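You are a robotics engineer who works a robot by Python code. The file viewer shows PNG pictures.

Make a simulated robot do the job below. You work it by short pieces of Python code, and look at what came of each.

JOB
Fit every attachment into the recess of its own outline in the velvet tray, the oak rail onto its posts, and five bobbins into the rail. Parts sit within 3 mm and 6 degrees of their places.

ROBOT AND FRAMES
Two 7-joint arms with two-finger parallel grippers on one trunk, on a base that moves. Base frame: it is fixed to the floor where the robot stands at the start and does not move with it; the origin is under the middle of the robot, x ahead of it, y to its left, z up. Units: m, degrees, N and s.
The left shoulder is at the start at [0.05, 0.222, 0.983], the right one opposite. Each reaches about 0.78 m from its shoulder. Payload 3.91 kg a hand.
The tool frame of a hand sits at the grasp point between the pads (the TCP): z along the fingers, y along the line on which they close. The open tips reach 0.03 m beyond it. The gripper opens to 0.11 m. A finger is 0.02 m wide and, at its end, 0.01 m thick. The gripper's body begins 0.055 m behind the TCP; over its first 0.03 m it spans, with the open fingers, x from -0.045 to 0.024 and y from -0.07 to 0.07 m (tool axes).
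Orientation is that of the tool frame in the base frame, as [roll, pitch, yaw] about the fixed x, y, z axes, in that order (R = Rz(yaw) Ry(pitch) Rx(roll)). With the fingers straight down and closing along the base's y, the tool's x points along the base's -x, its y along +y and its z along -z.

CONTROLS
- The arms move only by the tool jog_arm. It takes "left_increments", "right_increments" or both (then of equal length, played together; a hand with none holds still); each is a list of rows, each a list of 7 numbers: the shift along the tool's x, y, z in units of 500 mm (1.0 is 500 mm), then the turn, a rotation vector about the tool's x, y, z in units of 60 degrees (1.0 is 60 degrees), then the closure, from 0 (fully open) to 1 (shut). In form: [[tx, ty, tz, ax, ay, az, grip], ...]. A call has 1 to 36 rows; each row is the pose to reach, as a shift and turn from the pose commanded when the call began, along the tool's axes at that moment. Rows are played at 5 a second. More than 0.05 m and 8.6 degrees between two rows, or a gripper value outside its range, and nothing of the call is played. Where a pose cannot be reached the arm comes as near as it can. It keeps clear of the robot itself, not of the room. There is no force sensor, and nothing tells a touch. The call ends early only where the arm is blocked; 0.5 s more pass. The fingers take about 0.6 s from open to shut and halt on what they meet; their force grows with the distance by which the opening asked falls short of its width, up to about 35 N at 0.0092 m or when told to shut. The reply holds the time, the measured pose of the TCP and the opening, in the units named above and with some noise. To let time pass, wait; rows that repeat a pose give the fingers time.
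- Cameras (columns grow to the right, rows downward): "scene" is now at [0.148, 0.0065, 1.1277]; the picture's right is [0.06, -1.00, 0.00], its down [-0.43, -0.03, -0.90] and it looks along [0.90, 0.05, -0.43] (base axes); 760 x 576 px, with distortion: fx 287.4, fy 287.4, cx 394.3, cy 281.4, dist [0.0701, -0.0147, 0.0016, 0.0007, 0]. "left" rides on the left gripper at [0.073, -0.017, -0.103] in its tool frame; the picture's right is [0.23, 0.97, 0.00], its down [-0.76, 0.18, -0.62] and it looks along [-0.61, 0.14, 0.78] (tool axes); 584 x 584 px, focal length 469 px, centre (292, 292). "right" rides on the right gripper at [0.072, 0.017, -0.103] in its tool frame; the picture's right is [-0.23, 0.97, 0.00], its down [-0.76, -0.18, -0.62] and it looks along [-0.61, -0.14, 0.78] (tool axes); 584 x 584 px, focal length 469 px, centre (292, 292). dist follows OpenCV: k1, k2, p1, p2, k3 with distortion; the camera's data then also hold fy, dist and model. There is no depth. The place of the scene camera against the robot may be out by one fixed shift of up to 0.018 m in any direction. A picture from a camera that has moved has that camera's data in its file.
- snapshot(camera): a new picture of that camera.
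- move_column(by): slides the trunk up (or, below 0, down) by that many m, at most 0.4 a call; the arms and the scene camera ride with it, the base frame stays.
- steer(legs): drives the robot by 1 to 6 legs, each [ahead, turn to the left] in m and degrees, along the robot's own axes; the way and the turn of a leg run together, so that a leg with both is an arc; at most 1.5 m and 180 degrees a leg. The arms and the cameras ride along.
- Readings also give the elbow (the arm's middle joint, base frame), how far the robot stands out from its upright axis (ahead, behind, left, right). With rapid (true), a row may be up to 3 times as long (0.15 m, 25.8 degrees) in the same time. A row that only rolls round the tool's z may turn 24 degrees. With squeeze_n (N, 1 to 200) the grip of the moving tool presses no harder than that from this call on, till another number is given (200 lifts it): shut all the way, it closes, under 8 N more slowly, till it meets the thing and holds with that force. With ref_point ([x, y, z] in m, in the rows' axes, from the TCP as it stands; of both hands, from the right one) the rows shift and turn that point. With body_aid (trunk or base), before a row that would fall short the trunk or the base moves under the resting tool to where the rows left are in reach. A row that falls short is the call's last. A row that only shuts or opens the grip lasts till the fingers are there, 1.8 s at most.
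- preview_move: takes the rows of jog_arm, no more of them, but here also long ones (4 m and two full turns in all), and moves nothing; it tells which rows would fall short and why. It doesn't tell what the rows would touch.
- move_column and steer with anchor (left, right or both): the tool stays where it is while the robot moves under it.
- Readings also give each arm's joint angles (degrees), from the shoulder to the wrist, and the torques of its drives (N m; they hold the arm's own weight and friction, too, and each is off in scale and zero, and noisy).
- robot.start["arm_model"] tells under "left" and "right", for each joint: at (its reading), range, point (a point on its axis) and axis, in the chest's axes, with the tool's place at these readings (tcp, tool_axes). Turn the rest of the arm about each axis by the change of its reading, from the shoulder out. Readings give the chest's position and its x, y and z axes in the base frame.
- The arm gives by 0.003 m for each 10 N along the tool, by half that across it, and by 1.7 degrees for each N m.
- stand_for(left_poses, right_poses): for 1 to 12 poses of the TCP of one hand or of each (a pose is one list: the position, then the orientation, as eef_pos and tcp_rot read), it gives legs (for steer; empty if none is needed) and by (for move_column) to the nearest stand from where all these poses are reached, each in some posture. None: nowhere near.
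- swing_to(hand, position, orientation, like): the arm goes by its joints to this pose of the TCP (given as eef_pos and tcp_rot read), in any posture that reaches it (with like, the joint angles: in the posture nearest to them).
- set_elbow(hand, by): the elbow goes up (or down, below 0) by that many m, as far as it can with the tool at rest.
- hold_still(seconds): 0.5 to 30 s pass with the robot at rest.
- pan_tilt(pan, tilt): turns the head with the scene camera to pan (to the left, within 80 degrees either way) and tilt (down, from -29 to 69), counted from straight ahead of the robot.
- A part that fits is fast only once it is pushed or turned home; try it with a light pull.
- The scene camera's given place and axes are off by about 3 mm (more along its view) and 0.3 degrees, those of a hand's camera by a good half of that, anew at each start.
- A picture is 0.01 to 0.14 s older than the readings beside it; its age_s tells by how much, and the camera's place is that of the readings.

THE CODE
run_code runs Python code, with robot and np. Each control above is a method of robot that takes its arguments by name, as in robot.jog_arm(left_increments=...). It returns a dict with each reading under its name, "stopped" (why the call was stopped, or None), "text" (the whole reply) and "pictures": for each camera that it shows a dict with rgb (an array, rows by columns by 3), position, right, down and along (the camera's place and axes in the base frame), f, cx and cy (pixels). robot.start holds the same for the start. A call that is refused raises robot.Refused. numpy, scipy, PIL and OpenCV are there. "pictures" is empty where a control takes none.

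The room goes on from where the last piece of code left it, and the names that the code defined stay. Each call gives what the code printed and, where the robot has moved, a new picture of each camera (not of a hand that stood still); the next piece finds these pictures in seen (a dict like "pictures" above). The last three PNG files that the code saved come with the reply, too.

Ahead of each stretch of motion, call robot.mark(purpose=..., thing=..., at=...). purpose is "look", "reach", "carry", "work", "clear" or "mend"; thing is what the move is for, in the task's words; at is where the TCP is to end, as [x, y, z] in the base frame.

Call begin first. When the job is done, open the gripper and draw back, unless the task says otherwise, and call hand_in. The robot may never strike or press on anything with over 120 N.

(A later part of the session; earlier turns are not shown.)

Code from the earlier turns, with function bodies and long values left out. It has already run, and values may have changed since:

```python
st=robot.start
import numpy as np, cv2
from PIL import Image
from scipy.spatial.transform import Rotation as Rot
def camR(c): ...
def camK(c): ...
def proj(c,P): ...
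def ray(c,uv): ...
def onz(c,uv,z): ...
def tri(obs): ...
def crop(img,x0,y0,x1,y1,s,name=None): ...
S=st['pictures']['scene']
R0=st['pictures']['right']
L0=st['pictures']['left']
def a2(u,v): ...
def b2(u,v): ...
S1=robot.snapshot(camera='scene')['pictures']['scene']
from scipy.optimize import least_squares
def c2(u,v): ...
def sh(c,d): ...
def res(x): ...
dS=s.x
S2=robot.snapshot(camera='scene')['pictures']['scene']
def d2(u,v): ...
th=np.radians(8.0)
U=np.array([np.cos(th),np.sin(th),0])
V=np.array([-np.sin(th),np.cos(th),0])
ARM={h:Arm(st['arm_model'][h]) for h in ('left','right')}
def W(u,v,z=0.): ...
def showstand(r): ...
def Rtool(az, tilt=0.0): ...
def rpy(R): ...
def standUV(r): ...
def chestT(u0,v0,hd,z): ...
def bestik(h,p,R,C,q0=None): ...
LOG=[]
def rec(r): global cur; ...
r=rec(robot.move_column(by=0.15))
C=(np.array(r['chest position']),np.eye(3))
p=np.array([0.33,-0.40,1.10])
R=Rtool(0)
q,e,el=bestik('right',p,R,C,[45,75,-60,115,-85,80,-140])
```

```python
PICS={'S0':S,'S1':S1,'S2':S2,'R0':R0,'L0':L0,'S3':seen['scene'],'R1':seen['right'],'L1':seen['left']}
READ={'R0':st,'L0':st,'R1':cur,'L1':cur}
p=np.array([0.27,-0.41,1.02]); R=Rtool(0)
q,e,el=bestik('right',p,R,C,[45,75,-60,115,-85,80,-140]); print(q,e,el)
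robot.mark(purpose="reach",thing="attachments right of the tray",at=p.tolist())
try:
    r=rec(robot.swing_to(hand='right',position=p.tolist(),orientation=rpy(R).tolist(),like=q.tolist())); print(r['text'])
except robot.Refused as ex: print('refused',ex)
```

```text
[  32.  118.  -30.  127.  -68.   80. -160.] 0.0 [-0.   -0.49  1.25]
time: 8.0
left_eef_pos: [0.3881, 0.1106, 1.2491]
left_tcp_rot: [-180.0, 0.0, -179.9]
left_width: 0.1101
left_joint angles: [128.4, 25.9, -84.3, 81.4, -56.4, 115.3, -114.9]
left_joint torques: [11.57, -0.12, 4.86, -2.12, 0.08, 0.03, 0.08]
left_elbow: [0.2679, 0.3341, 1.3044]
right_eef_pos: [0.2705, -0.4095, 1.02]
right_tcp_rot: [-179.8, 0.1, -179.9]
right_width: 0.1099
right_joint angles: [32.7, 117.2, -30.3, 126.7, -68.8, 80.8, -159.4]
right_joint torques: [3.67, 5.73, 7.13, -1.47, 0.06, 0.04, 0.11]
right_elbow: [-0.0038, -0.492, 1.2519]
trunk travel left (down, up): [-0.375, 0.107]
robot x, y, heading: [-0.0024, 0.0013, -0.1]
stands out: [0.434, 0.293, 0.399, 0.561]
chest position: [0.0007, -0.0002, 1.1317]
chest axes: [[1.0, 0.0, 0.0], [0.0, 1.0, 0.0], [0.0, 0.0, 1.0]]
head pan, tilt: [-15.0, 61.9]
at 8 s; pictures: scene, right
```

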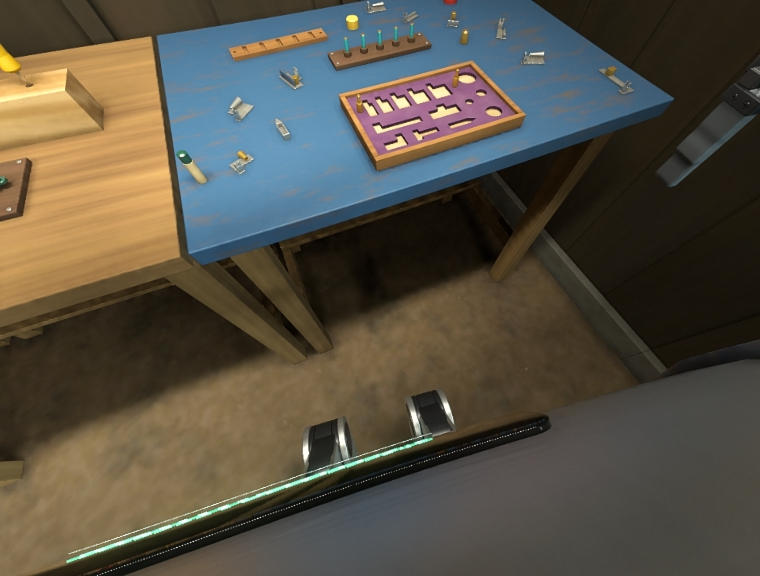

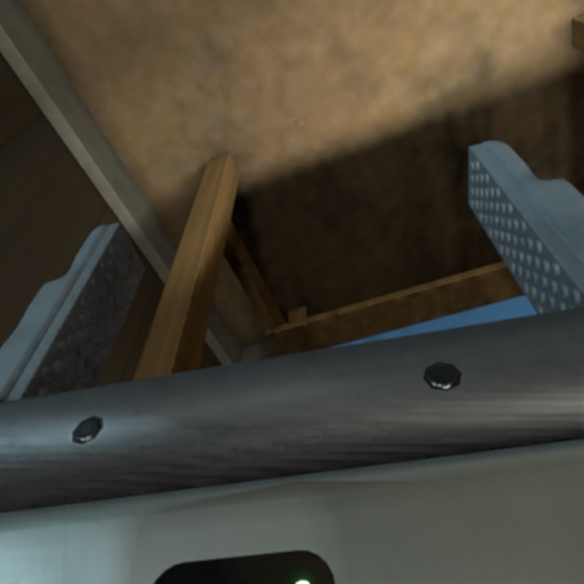

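```python
from scipy.optimize import fsolve
tg=W(0.25,-0.30)[:2]; rr=0.15
def f(x):
    h,d=x; return [d*np.cos(h)+rr*(np.sin(th)-np.sin(h))-tg[0], d*np.sin(h)-rr*(np.cos(th)-np.cos(h))-tg[1]]
h0,d=fsolve(f,[-0.9,0.25]); legs=[[0,float(np.degrees(h0))],[float(d),0],[float(rr*(th-h0)),float(np.degrees(th-h0))]]; print(legs)
robot.mark(purpose="reach",thing="stand in front of the velvet tray",at=W(0.64,-0.19,1.25).tolist())
r=rec(robot.steer(legs=legs)); print(r['text'])
r=rec(robot.pan_tilt(pan=0,tilt=50))
cp=np.array(r['chest position']); print(cp@U,cp@V)
```

```text
[[0, -53.92751306414705], [0.24999999999999997, 0], [0.16212585008117525, 61.92751306414704]]
time: 15.1
left_eef_pos: [0.6599, -0.1057, 1.2481]
left_tcp_rot: [180.0, 0.0, -172.7]
left_width: 0.1101
left_joint angles: [128.3, 26.0, -84.2, 81.5, -56.5, 115.3, -114.8]
left_joint torques: [10.98, -0.24, 4.62, -2.39, -0.03, 0.0, 0.03]
left_elbow: [0.5077, 0.1026, 1.3065]
right_eef_pos: [0.6076, -0.6352, 1.0201]
right_tcp_rot: [-179.8, 0.0, -172.8]
right_width: 0.1099
right_joint angles: [32.7, 117.2, -30.3, 126.7, -68.8, 80.8, -159.3]
right_joint torques: [4.94, 6.51, 6.69, -1.82, -0.04, -0.08, 0.09]
right_elbow: [0.3473, -0.7547, 1.2477]
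trunk travel left (down, up): [-0.374, 0.108]
robot x, y, heading: [0.2906, -0.2604, 7.2]
stands out: [0.433, 0.293, 0.4, 0.561]
chest position: [0.2884, -0.2637, 1.1326]
chest axes: [[0.992, 0.1259, 0.0002], [-0.1259, 0.992, -0.0001], [-0.0002, 0.0001, 1.0]]
head pan, tilt: [-15.0, 61.9]
0.24919044472252214 -0.301312963974323
at 16 s; pictures: scene, right, left
```

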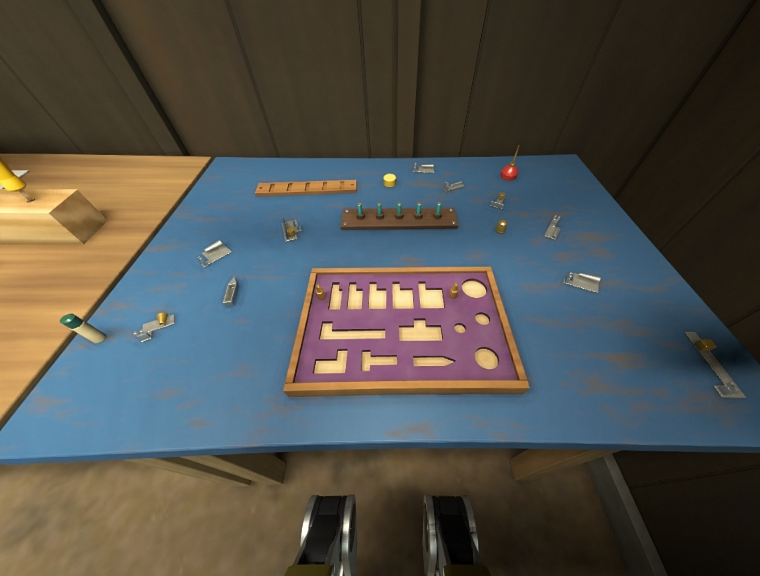

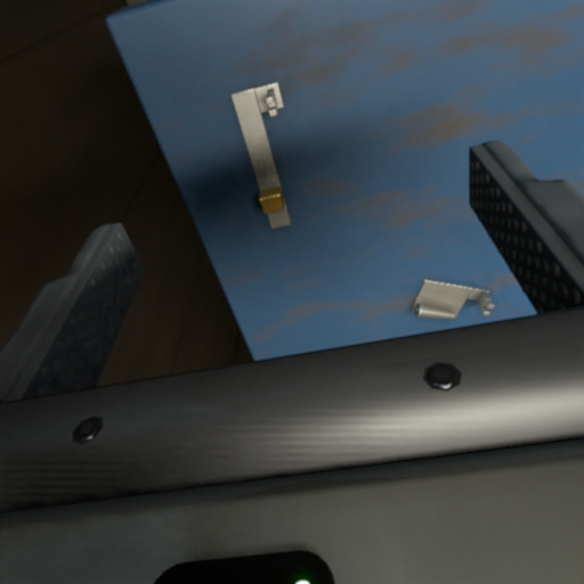

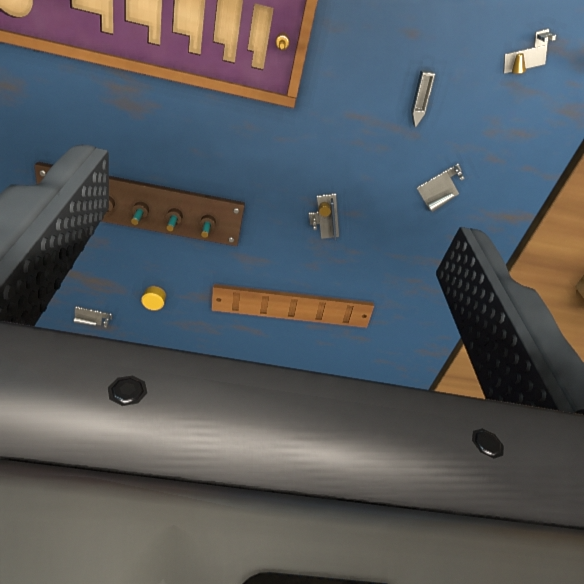

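```python
def snap(cam,n=4):
    ims=[];cs=[]
    for i in range(n):
        r=robot.snapshot(camera=cam); c=r['pictures'][cam]; ims.append(c['rgb'].astype(np.float32)); cs.append(c)
    c=dict(cs[-1]); c['rgb']=np.clip(np.mean(ims,0)+.5,0,255).astype(np.uint8)
    c['posall']=np.array([x['position'] for x in cs]); c['read']={k:v for k,v in r.items() if k not in('pictures','text')}
    return c
PICS['S4']=snap('scene'); PICS['L2']=snap('left'); PICS['R2']=snap('right')
print(PICS['L2']['posall'],PICS['L2']['read']['left_eef_pos'],PICS['R2']['posall'],PICS['R2']['read']['right_eef_pos'],PICS['L2']['read']['time'])
crop(PICS['S4']['rgb'],240,135,620,260,4,'a.png');
crop(PICS['L2']['rgb'],60,160,400,345,4.5,'b.png');
crop(PICS['S4']['rgb'],275,255,540,400,5.5,'c.png');
```

```text
Traceback (most recent call last):
  File "code13", line 10, in <module>
    print(PICS['L2']['posall'],PICS['L2']['read']['left_eef_pos'],PICS['R2']['posall'],PICS['R2']['read']['right_eef_pos'],PICS['L2']['read']['time'])
                               ~~~~~~~~~~~~~~~~~~^^^^^^^^^^^^^^^^
KeyError: 'left_eef_pos'
at 16 s; pictures: none, as the robot has not moved
```

```python
print(PICS['L2']['read'],PICS['L2']['posall'],cur['left_eef_pos'],PICS['R2']['posall'],cur['right_eef_pos'])
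READ['L2']=cur; READ['R2']=cur
crop(PICS['S4']['rgb'],240,135,620,260,4,'a.png');
crop(PICS['L2']['rgb'],60,160,400,345,4.5,'b.png');
crop(PICS['S4']['rgb'],275,255,540,400,5.5,'c.png');
```

```text
{'stopped': None, 'taken': ''} [[ 0.5909 -0.1326  1.3518]
 [ 0.5909 -0.1326  1.3518]
 [ 0.5909 -0.1326  1.3518]
 [ 0.5909 -0.1326  1.3518]] [0.6604, -0.1058, 1.2479] [[ 0.5333 -0.6281  1.1231]
 [ 0.5333 -0.6281  1.1231]
 [ 0.5333 -0.6281  1.1231]
 [ 0.5333 -0.6281  1.1231]] [0.608, -0.6352, 1.0201]
at 16 s; pictures: a.png, b.png, c.png
```

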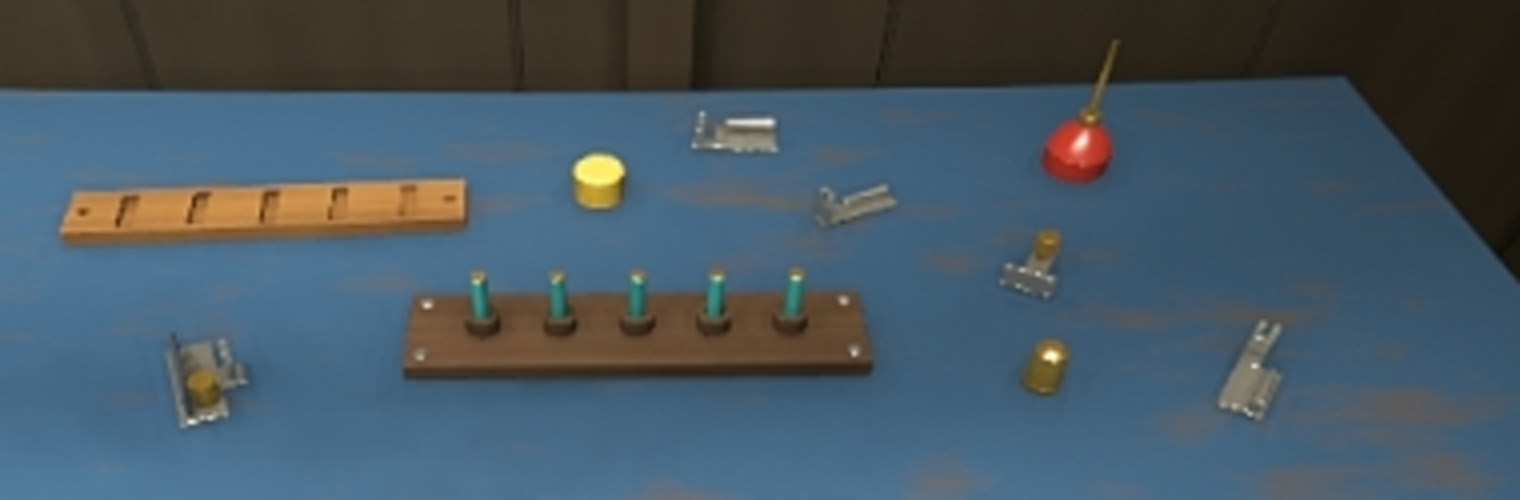

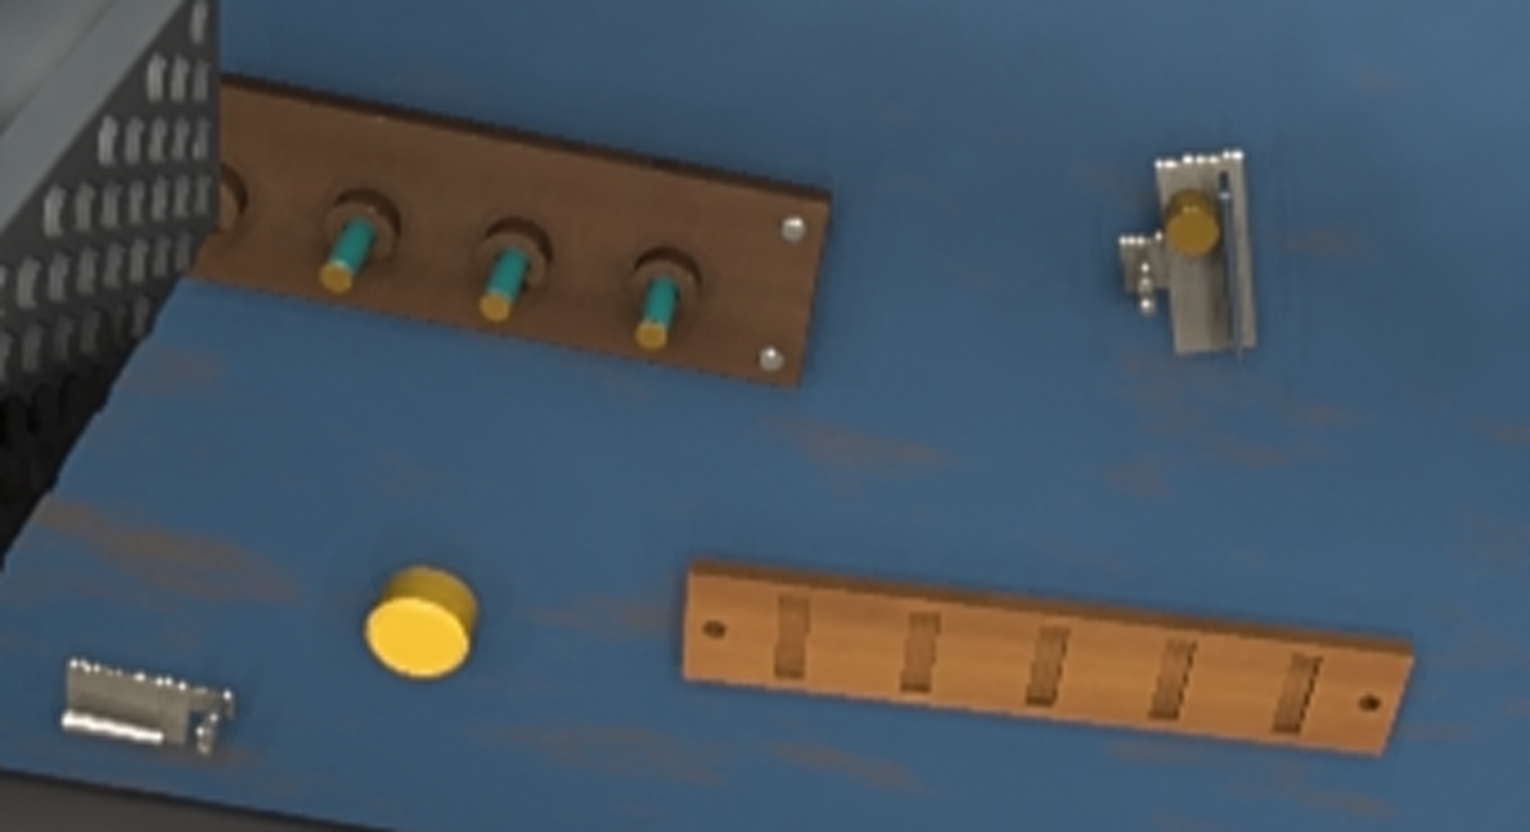

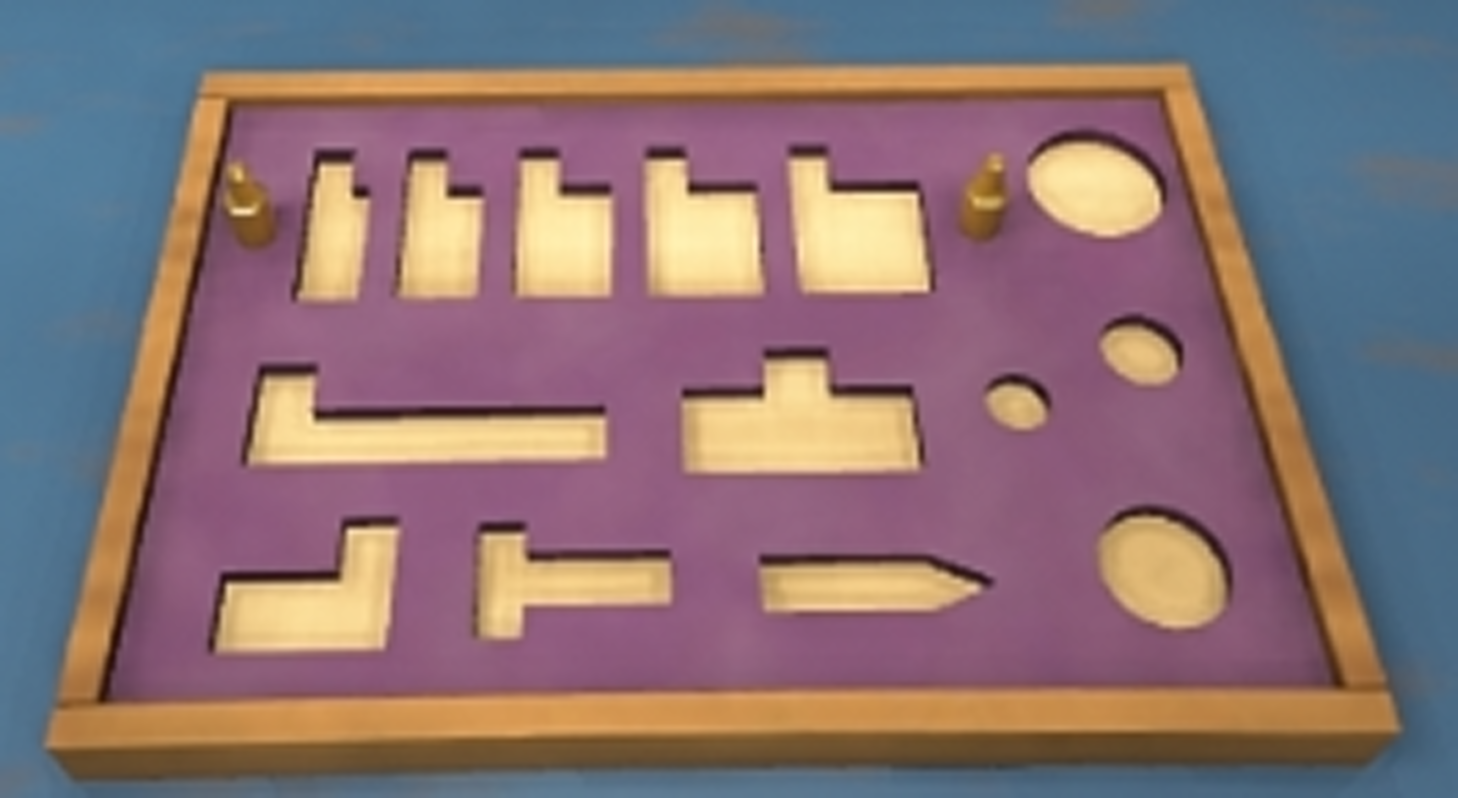

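```python
def pose(r,h): return np.array(r[h+'_eef_pos']),Rot.from_euler('xyz',r[h+'_tcp_rot'],degrees=True).as_matrix()
def fkpose(r,h):
    p,R=ARM[h].fk(np.radians(r[h+'_joint angles'])); Rc=np.array(r['chest axes']).T
    return np.array(r['chest position'])+Rc@p,Rc@R
for k in READ:
    h='left' if k[0]=='L' else 'right'; c=PICS[k]; p,R=pose(READ[k],h)
    print(k,c['position'],(1000*R.T@(c['position']-p)).round(1),np.degrees(Rot.from_matrix(R.T@camR(c)).as_euler('xyz')).round(2),'fk-read',(1000*(fkpose(READ[k],h)[0]-p)).round(1))
for k in ('S0','S1','S2','S3','S4'): print(k,PICS[k]['position'])
def ortho(c,u0,u1,v0,v1,z,res=0.00025):
    # picture: up=+U, left=+V
    us=np.arange(u1,u0,-res); vs=np.arange(v1,v0,-res)
    uu,vv=np.meshgrid(us,vs,indexing='ij')
    P=uu[...,None]*U+vv[...,None]*V; P[...,2]=z
    uv=proj(c,P.reshape(-1,3)).reshape(*uu.shape,2).astype(np.float32)
    return cv2.remap(c['rgb'],uv[...,0],uv[...,1],cv2.INTER_CUBIC)
ims=[ortho(c,0.50,0.73,-0.50,-0.17,0.857,0.00045) for c in (PICS['R0'],PICS['R1'],PICS['L2'],sh(PICS['S4'],dS))]
Image.fromarray(np.vstack([np.hstack(ims[:2]),np.hstack(ims[2:])])).save('a.png')
```

```text
R0 [ 0.3196 -0.2477  1.2636] [  74.4   16.9 -103.2] [-3.8510e+01  2.0000e-02  1.0316e+02] fk-read [0.8 1.  0.8]
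L0 [0.3167 0.0921 1.2016] [  71.9  -17.4 -103.1] [-3.841e+01 -6.000e-02  7.687e+01] fk-read [ 1.3 -0.   0.8]
R1 [ 0.3209 -0.2473  1.4125] [  73.2   16.8 -101.7] [-3.851e+01 -2.000e-02  1.032e+02] fk-read [-0.3 -0.4 -0.7]
L1 [0.3179 0.0916 1.3506] [  71.2  -18.1 -103.7] [-38.59   0.    76.79] fk-read [ 0.2 -0.3  0.4]
L2 [ 0.5909 -0.1326  1.3518] [  72.3  -17.8 -103.9] [-3.864e+01  1.000e-02  7.684e+01] fk-read [-0.3 -0.4  0.7]
R2 [ 0.5333 -0.6281  1.1231] [  73.2   16.  -103.1] [-3.8630e+01 -2.0000e-02  1.0318e+02] fk-read [ 0.5 -0.6  0.2]
S0 [0.148  0.0065 1.1277]
S1 [ 0.1382 -0.0398  1.119 ]
S2 [ 0.1103 -0.0189  1.068 ]
S3 [ 0.1105 -0.0189  1.218 ]
S4 [ 0.4153 -0.2476  1.234 ]
at 16 s; pictures: a.png
```

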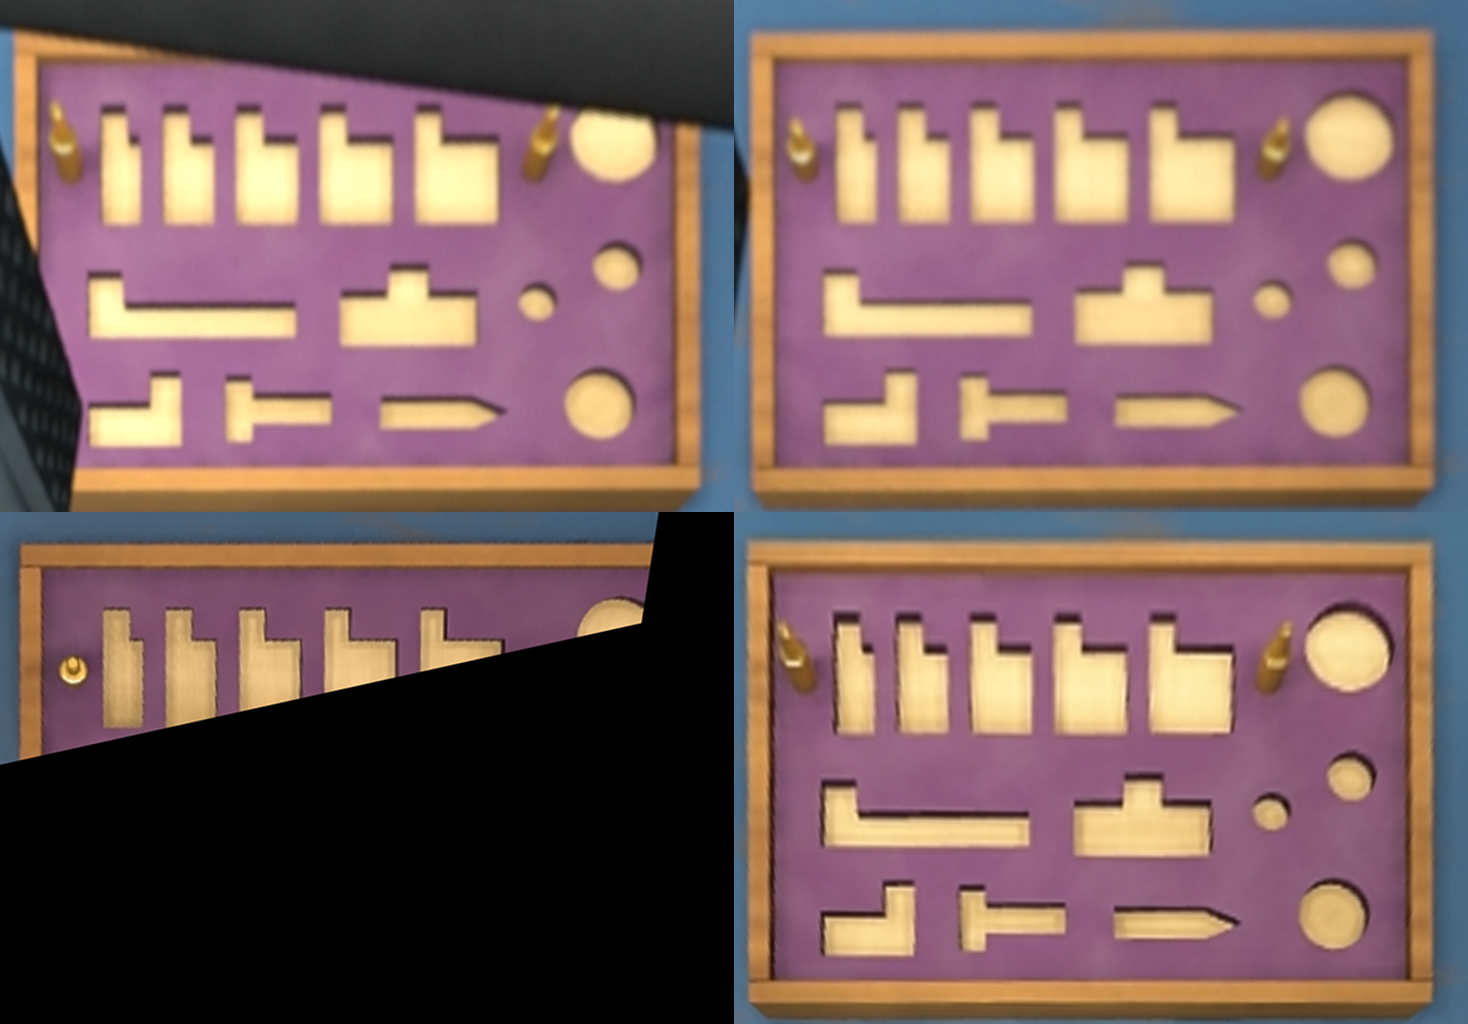

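```python
lib3=r'''
from scipy.spatial.transform import Slerp
def T(p): p=np.asarray(p); return np.array([p@U,p@V,p[2]])
def RT(az,tilt=0.): return Rtool(az+8,tilt)      # az in the table frame
def gof(w): return float(np.clip(1-w/0.11,0,1))
def smooth(x): x=np.clip(x,0,1); return x*x*(3-2*x)
def bez(pts,n=400):
    from scipy.interpolate import BSpline
    pts=np.array(pts,float); k=min(3,len(pts)-1)
    kn=np.r_[[0]*k,np.linspace(0,1,len(pts)-k+1),[1]*k]
    return BSpline(kn,pts,k)(np.linspace(0,1,n))
def plan(h,pts,az=None,tilt=None,w=None,rot=(0,1),gr=(0,1),v=0.042,vend=0.008,vstart=0.012,acc=0.012,wmax=8.0):
    """B-spline from the commanded pose through control points pts (base frame); az/tilt/width blended on the way"""
    s0=STATE[h]
    P=bez([s0['p']]+list(pts))
    L=np.r_[0,np.cumsum(np.linalg.norm(np.diff(P,axis=0),axis=1))]
    f=L/L[-1] if L[-1]>1e-6 else np.linspace(0,1,len(P))
    az=s0['az'] if az is None else az; tilt=s0['tilt'] if tilt is None else tilt; w=s0['w'] if w is None else w
    x=np.clip((f-rot[0])/(rot[1]-rot[0]),0,1); fr=0.5*x+0.5*smooth(x)
    fg=smooth((f-gr[0])/(gr[1]-gr[0]))
    A=s0['az']+(az-s0['az'])*fr; TT=s0['tilt']+(tilt-s0['tilt'])*fr; Wd=s0['w']+(w-s0['w'])*fg
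    dL=np.diff(L); dA=np.hypot(np.diff(A),np.diff(TT))
    Lm=(L[1:]+L[:-1])/2
    vv=np.minimum(v,np.minimum(np.sqrt(vstart**2+2*acc*Lm),np.sqrt(vend**2+2*acc*0.6*(L[-1]-Lm))))
    dt=np.maximum(np.maximum(dL/vv,dA/wmax),np.abs(np.diff(Wd))/0.03)+1e-9
    t=np.r_[0,np.cumsum(dt)]; n=max(1,int(np.ceil(t[-1]-1e-6)))
    tt=np.linspace(0,t[-1],n+1)[1:]
    I=lambda y: np.interp(tt,t,y)
    return [dict(p=np.array(p),az=a,tilt=b,w=c) for p,a,b,c in zip(np.stack([I(P[:,i]) for i in range(3)],1),I(A),I(TT),I(Wd))]
def chain(h,*segs):
    keep=dict(STATE[h]); out=[]
    try:
        for kw in segs:
            if isinstance(kw,list): s=[dict(STATE[h],**k) for k in kw]
            else: s=plan(h,**kw)
            out+=s; STATE[h].update(s[-1])
    finally: STATE[h].update(keep)
    return out
def torows(h,seq):
    p0,R0=STATE[h]['p'],STATE[h]['R']; rows=[]
    for s in seq:
        R=RT(s['az'],s['tilt'])
        rows.append([*(R0.T@(s['p']-p0)/0.5),*(np.degrees(Rot.from_matrix(R0.T@R).as_rotvec())/60),gof(s['w'])])
    return [[float(x) for x in r] for r in rows]
def pieces(h,seq):
    out=[];curp=[];a0=STATE[h]['az']
    for s in seq:
        if len(curp)>=36 or abs(s['az']-a0)>172:
            out.append(curp); a0=curp[-1]['az']; curp=[]
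        curp.append(s)
    return out+[curp]
def prev(h,seq):
    idx=np.unique(np.linspace(0,len(seq)-1,min(len(seq),36)).round().astype(int))
    return robot.preview_move(**{h+'_increments':torows(h,[seq[i] for i in idx])})['text']
def run(h,seq,**kw):
    for pc in pieces(h,seq):
        r=rec(robot.jog_arm(**{h+'_increments':torows(h,pc)},**kw))
        STATE[h].update(pc[-1]); STATE[h]['R']=RT(pc[-1]['az'],pc[-1]['tilt'])
        if r['stopped']: print('STOPPED',r['stopped'],r['text']); break
    rep(h); return r
def rep(h):
    p,R=pose(cur,h); s=STATE[h]
    print(h,'t',cur['time'],'T',T(p).round(4),'err mm',(1000*T(p-s['p'])).round(1),'rot err',T(np.degrees(Rot.from_matrix(R@s['R'].T).as_rotvec())).round(2),'w',cur[h+'_width'],'q',cur[h+'_joint angles'],'elbow',T(cur[h+'_elbow']).round(2),'chest z',cur['chest position'][2])
def resync(h,w=None,az=None):
    p,R=pose(cur,h); pf,Rf=fkpose(cur,h)
    old=STATE.get(h,{})
    y=R[:,1]; a=np.degrees(np.arctan2(-y[0],y[1]))-8
    ref=old.get('az',0) if az is None else az; a=ref+(a-ref+180)%360-180
    fw=RT(a)@np.array([-1,0,0]); t=np.degrees(np.arctan2(R[:,2]@fw,-R[2,2]))
    STATE[h]=dict(p=0.7*p+0.3*pf,R=R,az=a,tilt=t,w=old.get('w',0.11) if w is None else w)
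def shot(h,name,n=4):
    c=snap(h,n); c['read']=cur; c['cmd']=dict(STATE[h]); c['hand']=h; PICS[name]=c
    p,R=pose(cur,h); s=STATE[h]
    print(name,'cam in tool(read)',(1000*R.T@(c['position']-p)).round(1),'in tool(cmd)',(1000*s['R'].T@(c['position']-s['p'])).round(1))
    return c
'''
open('lib3.py','w').write(lib3); exec(lib3)
STATE={}; resync('left'); resync('right'); print(STATE)
print('needle top',tri([(PICS['L1'],(321,232)),(L0,(330,320)),(sh(PICS['S4'],dS),(69,320))]))
tgt=W(0.600,0.106,0.955)
seq=plan('left',[W(0.62,0.0,1.15),tgt+[0,0,0.07],tgt],az=0,tilt=0,w=0.06,gr=(0.3,0.9))
print(len(seq),prev('left',seq))
robot.mark(purpose="reach",thing="needle case",at=tgt.tolist())
run('left',seq); c=shot('left','Ln1')
crop(c['rgb'],60,0,500,380,3,'a.png');
```

```text
{'left': {'p': array([ 0.66030224, -0.10591127,  1.24809557]), 'R': array([[-9.91894443e-01, -1.27064609e-01, -1.55609266e-17],
       [-1.27064609e-01,  9.91894443e-01,  1.21472035e-16],
       [ 0.00000000e+00,  1.22464680e-16, -1.00000000e+00]]), 'az': np.float64(-0.6999999999999886), 'tilt': np.float64(-4.0730013854943895e-32), 'w': 0.11}, 'right': {'p': array([ 0.60815402, -0.63538188,  1.02016847]), 'R': array([[-9.92114701e-01, -1.25332470e-01,  4.37494629e-04],
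       [-1.25333234e-01,  9.92108657e-01, -3.46312659e-03],
       [ 2.71050543e-20, -3.49065142e-03, -9.99993908e-01]]), 'az': np.float64(-0.8000000000000114), 'tilt': np.float64(1.1069664303655498e-17), 'w': 0.11}}
needle top (array([0.58078591, 0.18828013, 0.88954269]), [1.7451847702447751, 0.3849583973598224, 1.6182434739978366])
14 every row is in reach
left t 19.4 T [0.5974 0.1057 0.9545] err mm [-2.6 -0.3 -0.5] rot err [-0.2  0.  -0.2] w 0.06 q [116.1, 88.6, -114.0, 114.5, -88.4, 91.6, -153.6] elbow [0.33 0.21 1.14] chest z 1.1313
Ln1 cam in tool(read) [  71.   -17.4 -101.4] in tool(cmd) [  73.6  -17.1 -101. ]
at 19 s; pictures: scene, left, a.png
```

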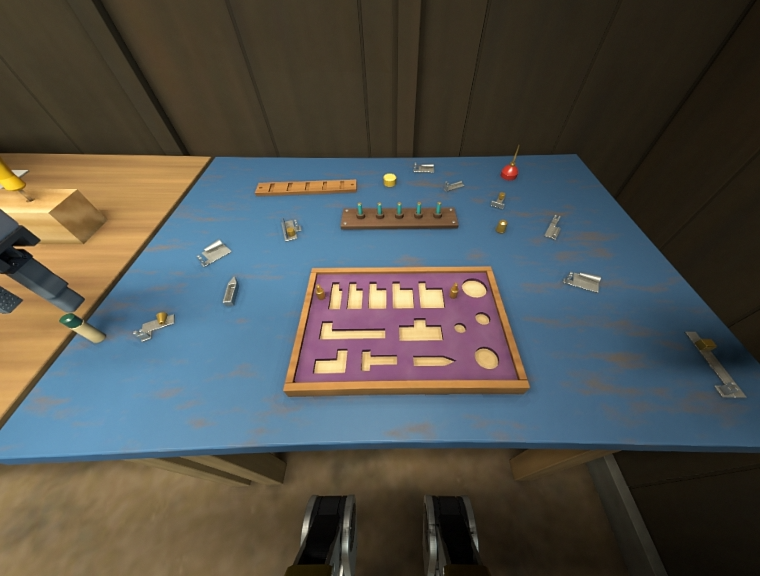

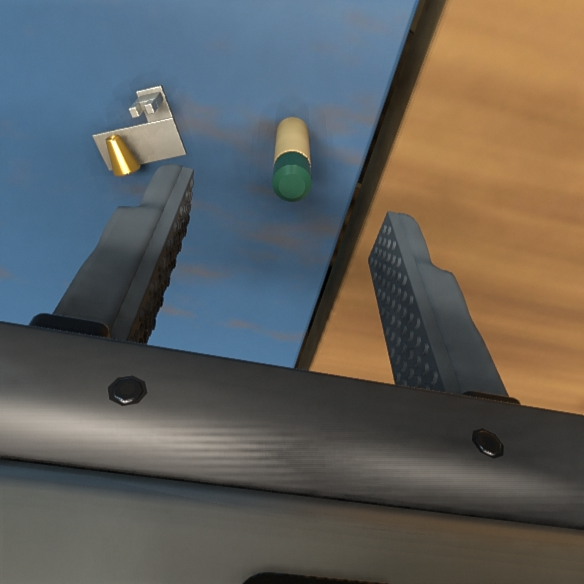

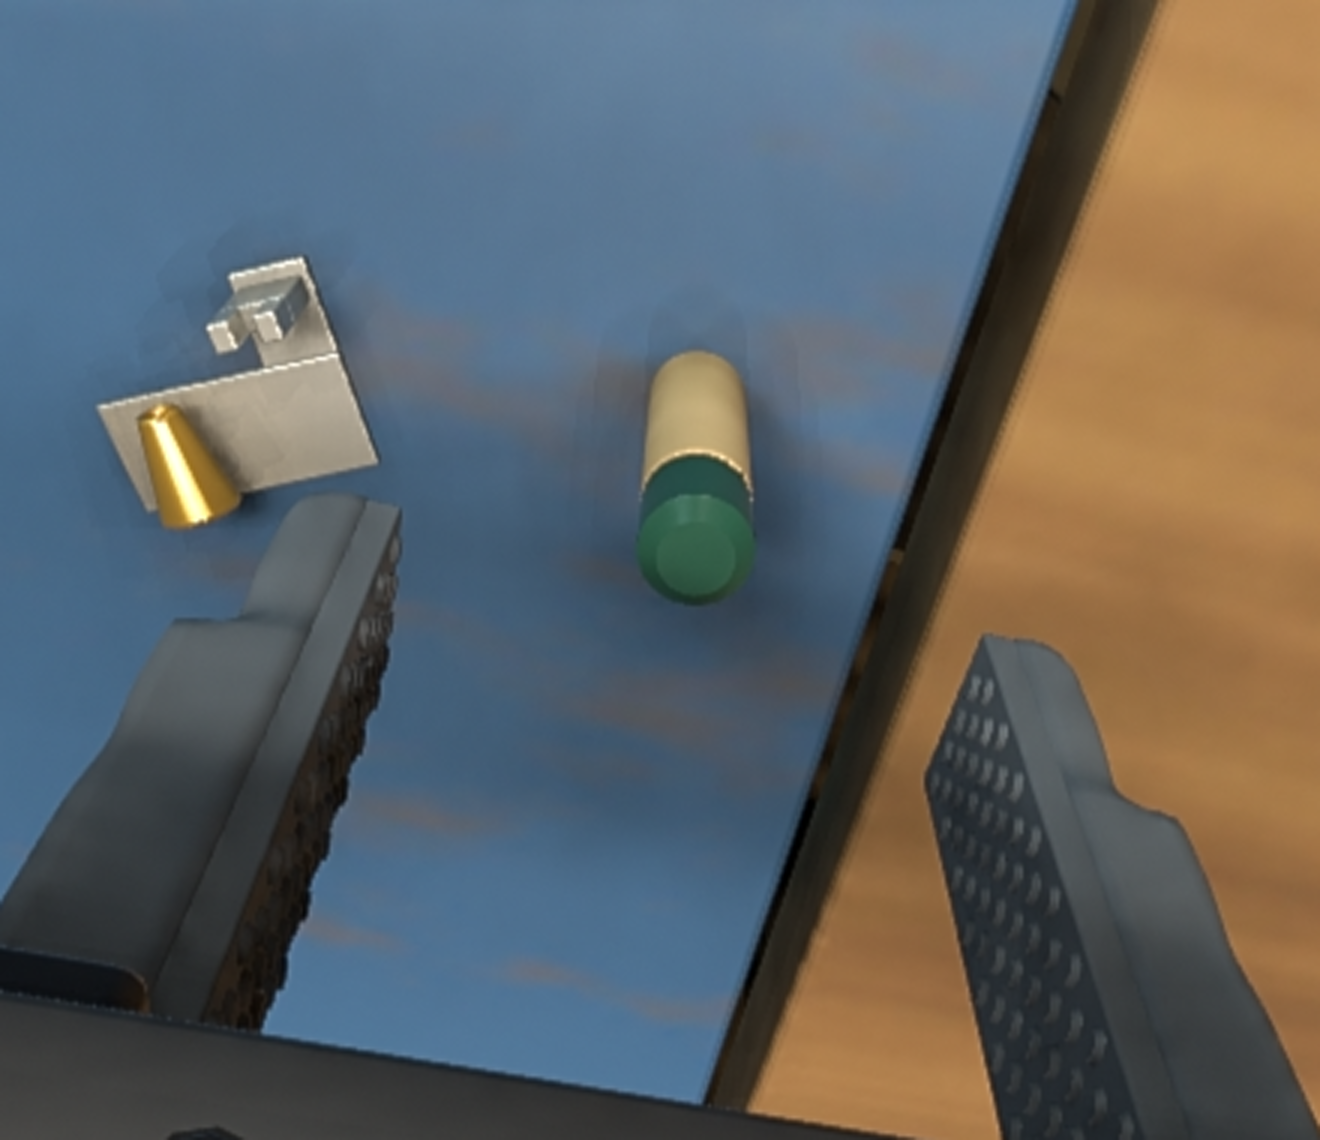

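```python
def tiles(items,name,half=14,s=12,cols=4,marks=None):
    out=[]
    for i,(c,uv) in enumerate(items):
        img=c['rgb'] if isinstance(c,dict) else c
        x0=int(round(uv[0]))-half; y0=int(round(uv[1]))-half
        M=np.array([[s,0,(-x0+.5)*s-.5],[0,s,(-y0+.5)*s-.5]])
        t=cv2.warpAffine(img,M,((2*half+1)*s,)*2,flags=cv2.INTER_CUBIC)
        lo,hi=np.percentile(t,0.5),np.percentile(t,99.5); t=np.clip((t.astype(float)-lo)*255/max(hi-lo,30),0,255).astype(np.uint8).copy()
        cx,cy=(M@[uv[0],uv[1],1]).round().astype(int)
        for dx,dy in((1,0),(-1,0),(0,1),(0,-1)): cv2.line(t,(cx+6*dx,cy+6*dy),(cx+18*dx,cy+18*dy),(255,0,0),1)
        cv2.putText(t,str(i),(4,16),0,0.6,(255,255,0),2); t[-1]=0; t[:,-1]=0
        out.append(t)
    while len(out)%cols: out.append(out[0]*0)
    Image.fromarray(np.vstack([np.hstack(out[i:i+cols]) for i in range(0,len(out),cols)])).save(name)
fl=[(PICS['Ln1'],(387.7,211.3)),(PICS['Ln1'],(367.7,258)),(PICS['Ln1'],(194,169.3)),(PICS['L2'],(461,227)),(PICS['L2'],(436,273)),(PICS['L2'],(109,151)),(PICS['L2'],(107,207)),
    (PICS['R2'],(470,146)),(PICS['R2'],(470,201)),(PICS['R2'],(121,223)),(PICS['R2'],(143,269))]
tiles(fl,'a.png')
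```

```text
at 19 s; pictures: a.png
```

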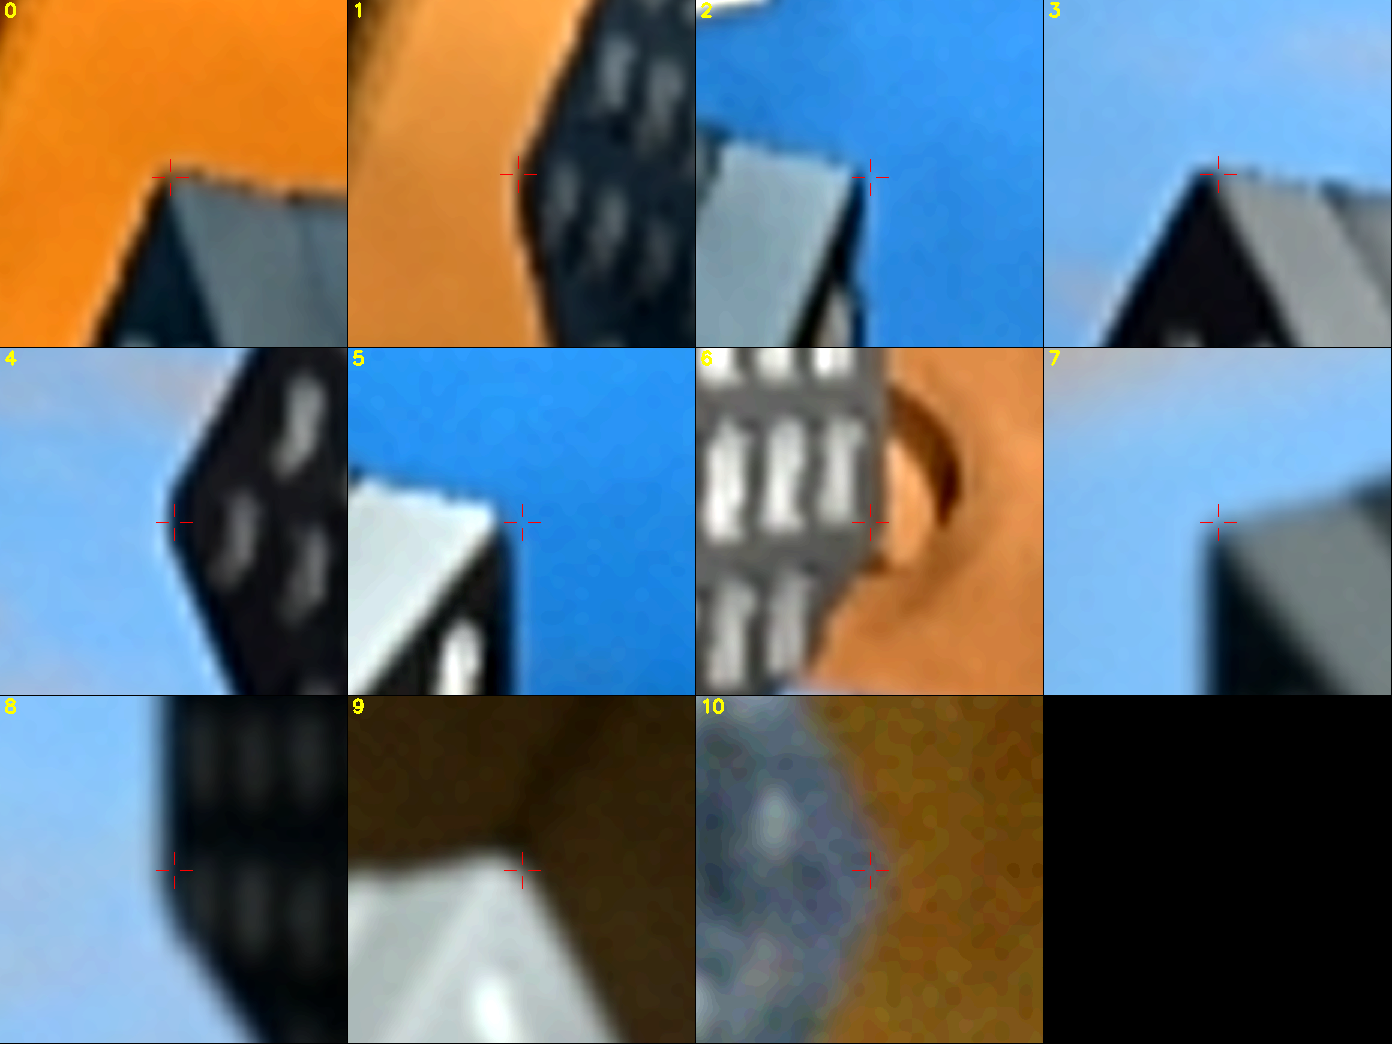

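```python
RN={'left':Rot.from_euler('xyz',[-38.55,0,76.84],degrees=True).as_matrix(),'right':Rot.from_euler('xyz',[-38.55,0,103.16],degrees=True).as_matrix()}
def mk(p,R,rgb=None): return dict(position=np.array(p),right=R[:,0],down=R[:,1],along=R[:,2],f=468.9,cx=291.5,cy=291.5,rgb=rgb)
FO={'left':[(1,1,.06,(387.2,210.6)),(-1,1,.06,(367.3,258.6)),(1,-1,.06,(193.3,168.9)),(1,1,.1101,(460,226.6)),(-1,1,.1101,(435.0,272.3)),(1,-1,.1101,(108,150.5)),(-1,-1,.1101,(108.5,209.3))],
 'right':[(1,1,.1099,(469,146.8)),(-1,1,.1099,(468.9,204.5)),(1,-1,.1099,(120.3,221.5)),(-1,-1,.1099,(144.8,269.3))]}
def res(x,sig=0.17):
    out=[]
    for i,h in enumerate(('left','right')):
        c=mk(x[6*i:6*i+3]/1000,Rot.from_rotvec(np.radians(x[6*i+3:6*i+6])).as_matrix()@RN[h])
        for sx,sy,w,uv in FO[h]: out+=list((proj(c,[sx*x[12]/1000,sy*(w/2+x[13]/1000),0.03])[0]-uv)/0.4)
        out+=list(x[6*i+3:6*i+6]/sig)
    return np.array(out)
s=least_squares(res,np.r_[73,-17,-103,0,0,0,72,17,-103,0,0,0,10,0.]); print(s.x.round(2),s.fun.round(1)); print(np.sqrt(np.diag(np.linalg.inv(s.jac.T@s.jac))).round(2))
c=PICS['Ln1']; print(np.degrees(Rot.from_matrix(pose(cur,'left')[1].T@camR(c)).as_euler('xyz')))
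crop(c['rgb'],250,105,335,210,9,'a.png');crop(c['rgb'],85,75,195,185,9,'b.png');
```

```text
[ 7.4140e+01 -1.5630e+01 -1.0320e+02 -4.0000e-02 -6.0000e-02  5.0000e-02
  7.2960e+01  1.6740e+01 -1.0481e+02 -2.0000e-02  4.0000e-02 -4.0000e-02
  9.7500e+00  8.4000e-01] [ 0.2 -0.5  0.3  2.   0.6  0.5 -0.8 -1.9  0.1  1.  -0.5  0.8  0.  -1.8
 -0.2 -0.4  0.3  0.1 -0.2 -0.   0.2 -0.3  1.   0.3 -1.1 -0.1  0.2 -0.2]
[0.48 0.43 0.58 0.13 0.16 0.08 0.48 0.5  0.53 0.15 0.17 0.09 0.06 0.19]
[-3.85032837e+01  8.20938511e-03  7.68620001e+01]
at 19 s; pictures: a.png, b.png
```

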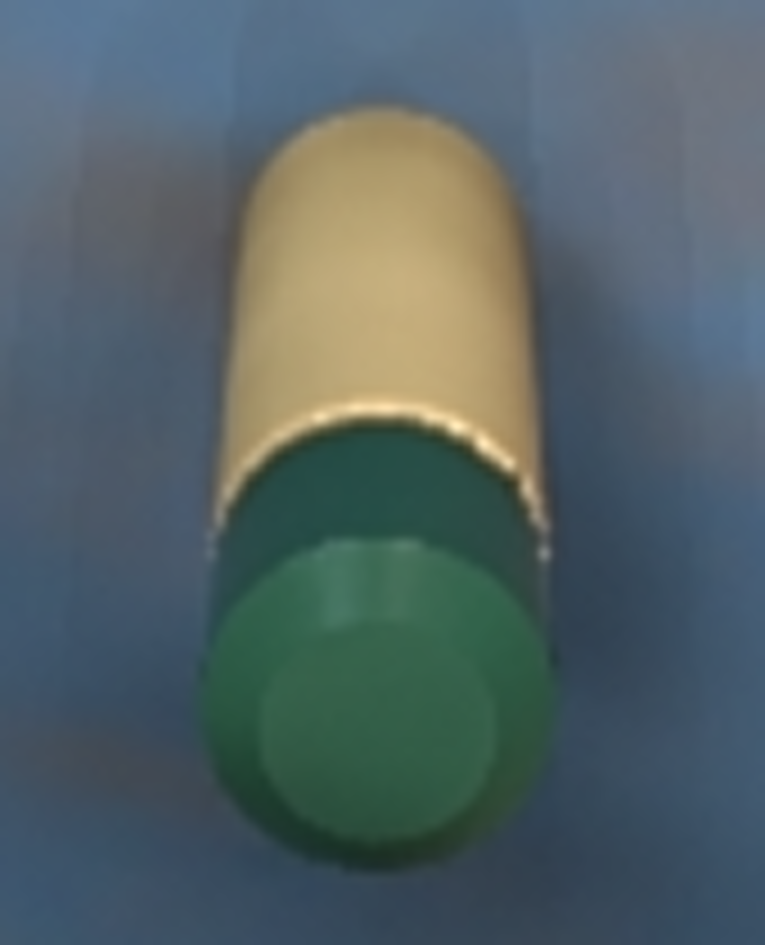

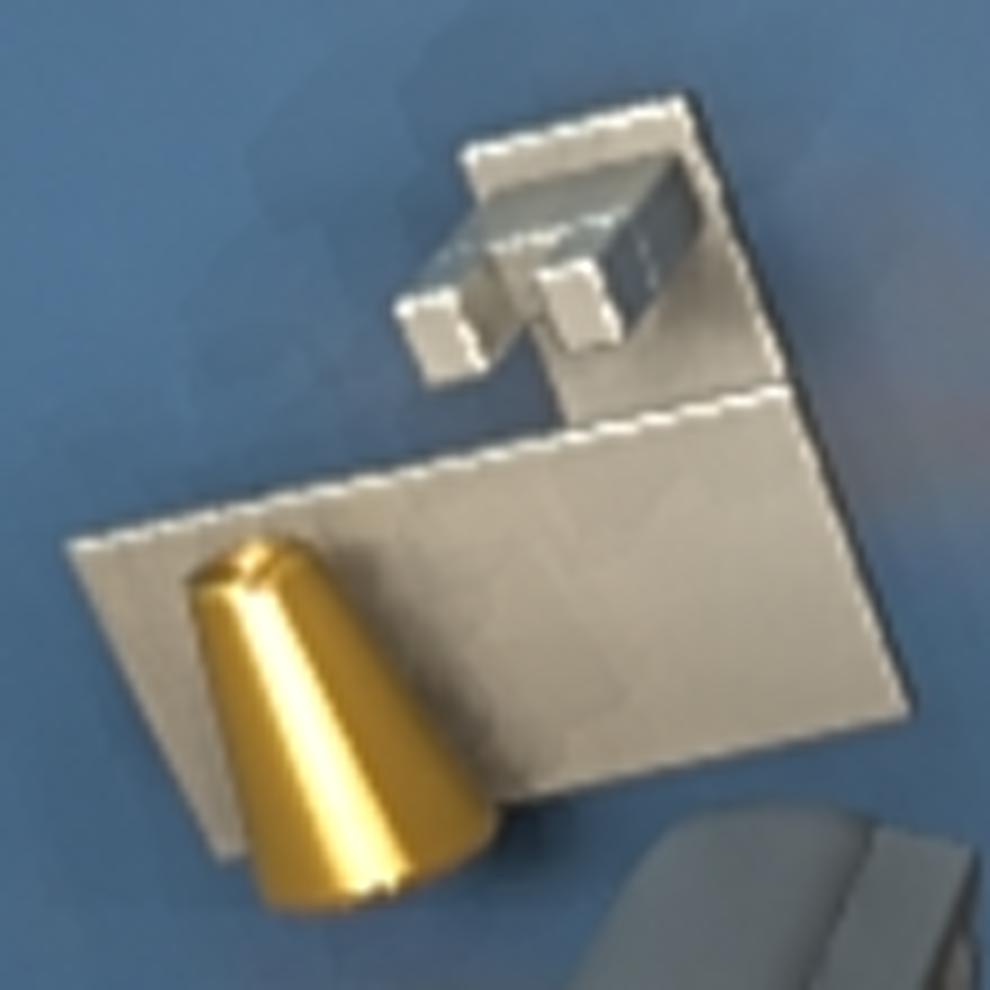

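```python
CAL={h:dict(p=s.x[6*i:6*i+3]/1000,R=Rot.from_rotvec(np.radians(s.x[6*i+3:6*i+6])).as_matrix()@RN[h]) for i,h in enumerate(('left','right'))}
GIV={'left':np.array([72.4,-17.4,-103.0])/1000,'right':np.array([72.6,16.6,-103.0])/1000}
for k in READ:
    PICS[k]['read']=READ[k]; PICS[k]['hand']='left' if k[0]=='L' else 'right'
def toolpose(c,wc=0.5):
    h=c['hand']; p,R=pose(c['read'],h)
    Rc=camR(c)@RN[h].T; pc=c['position']-Rc@GIV[h]
    Rm=Rot.from_rotvec(wc*Rot.from_matrix(Rc@R.T).as_rotvec()).as_matrix()@R
    return wc*pc+(1-wc)*p,Rm
def cam(name):
    c=PICS[name]; h=c['hand']; p,R=c['tp'] if 'tp' in c else toolpose(c)
    d=mk(p+R@CAL[h]['p'],R@CAL[h]['R'],c['rgb']); d['tp']=(p,R); return d
def un(x0,y0,s): return lambda u,v:(x0+(u+.5)/s-.5,y0+(v+.5)/s-.5)
b=un(85,75,9); a=un(250,105,9)
cs=[b(64,543),b(912,714),b(686,91),b(459,148),b(216,862)]
P=onz(cam('Ln1'),cs,0.838); print([T(p).round(4) for p in P])
items=[]
for k in ('L0','L1','L2'):
    for p in P[:4]: items.append((PICS[k],proj(cam(k),p)[0]))
tiles(items,'a.png',half=9,s=16)
print([np.round(i[1],1).tolist() for i in items])
print(tri([(cam('Ln1'),a(378,731)),(cam('L1'),(321,232)),(cam('L0'),(330,320))]))
```

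```text
[array([0.6233, 0.016 , 0.838 ]), array([0.6226, 0.0601, 0.838 ]), array([0.5932, 0.0466, 0.838 ]), array([0.5984, 0.0358, 0.838 ]), array([0.6397, 0.0235, 0.838 ])]
[[231.4, 295.0], [275.6, 297.6], [263.6, 273.1], [252.2, 276.6], [243.2, 218.6], [278.6, 221.0], [269.2, 198.9], [260.1, 202.0], [501.7, 52.4], [542.2, 62.0], [546.0, 26.4], [532.9, 29.7]]
(array([0.58323718, 0.19190118, 0.88689189]), [0.7018589367676725, 0.20415193105406207, 0.5631717042657924])
at 19 s; pictures: a.png
```

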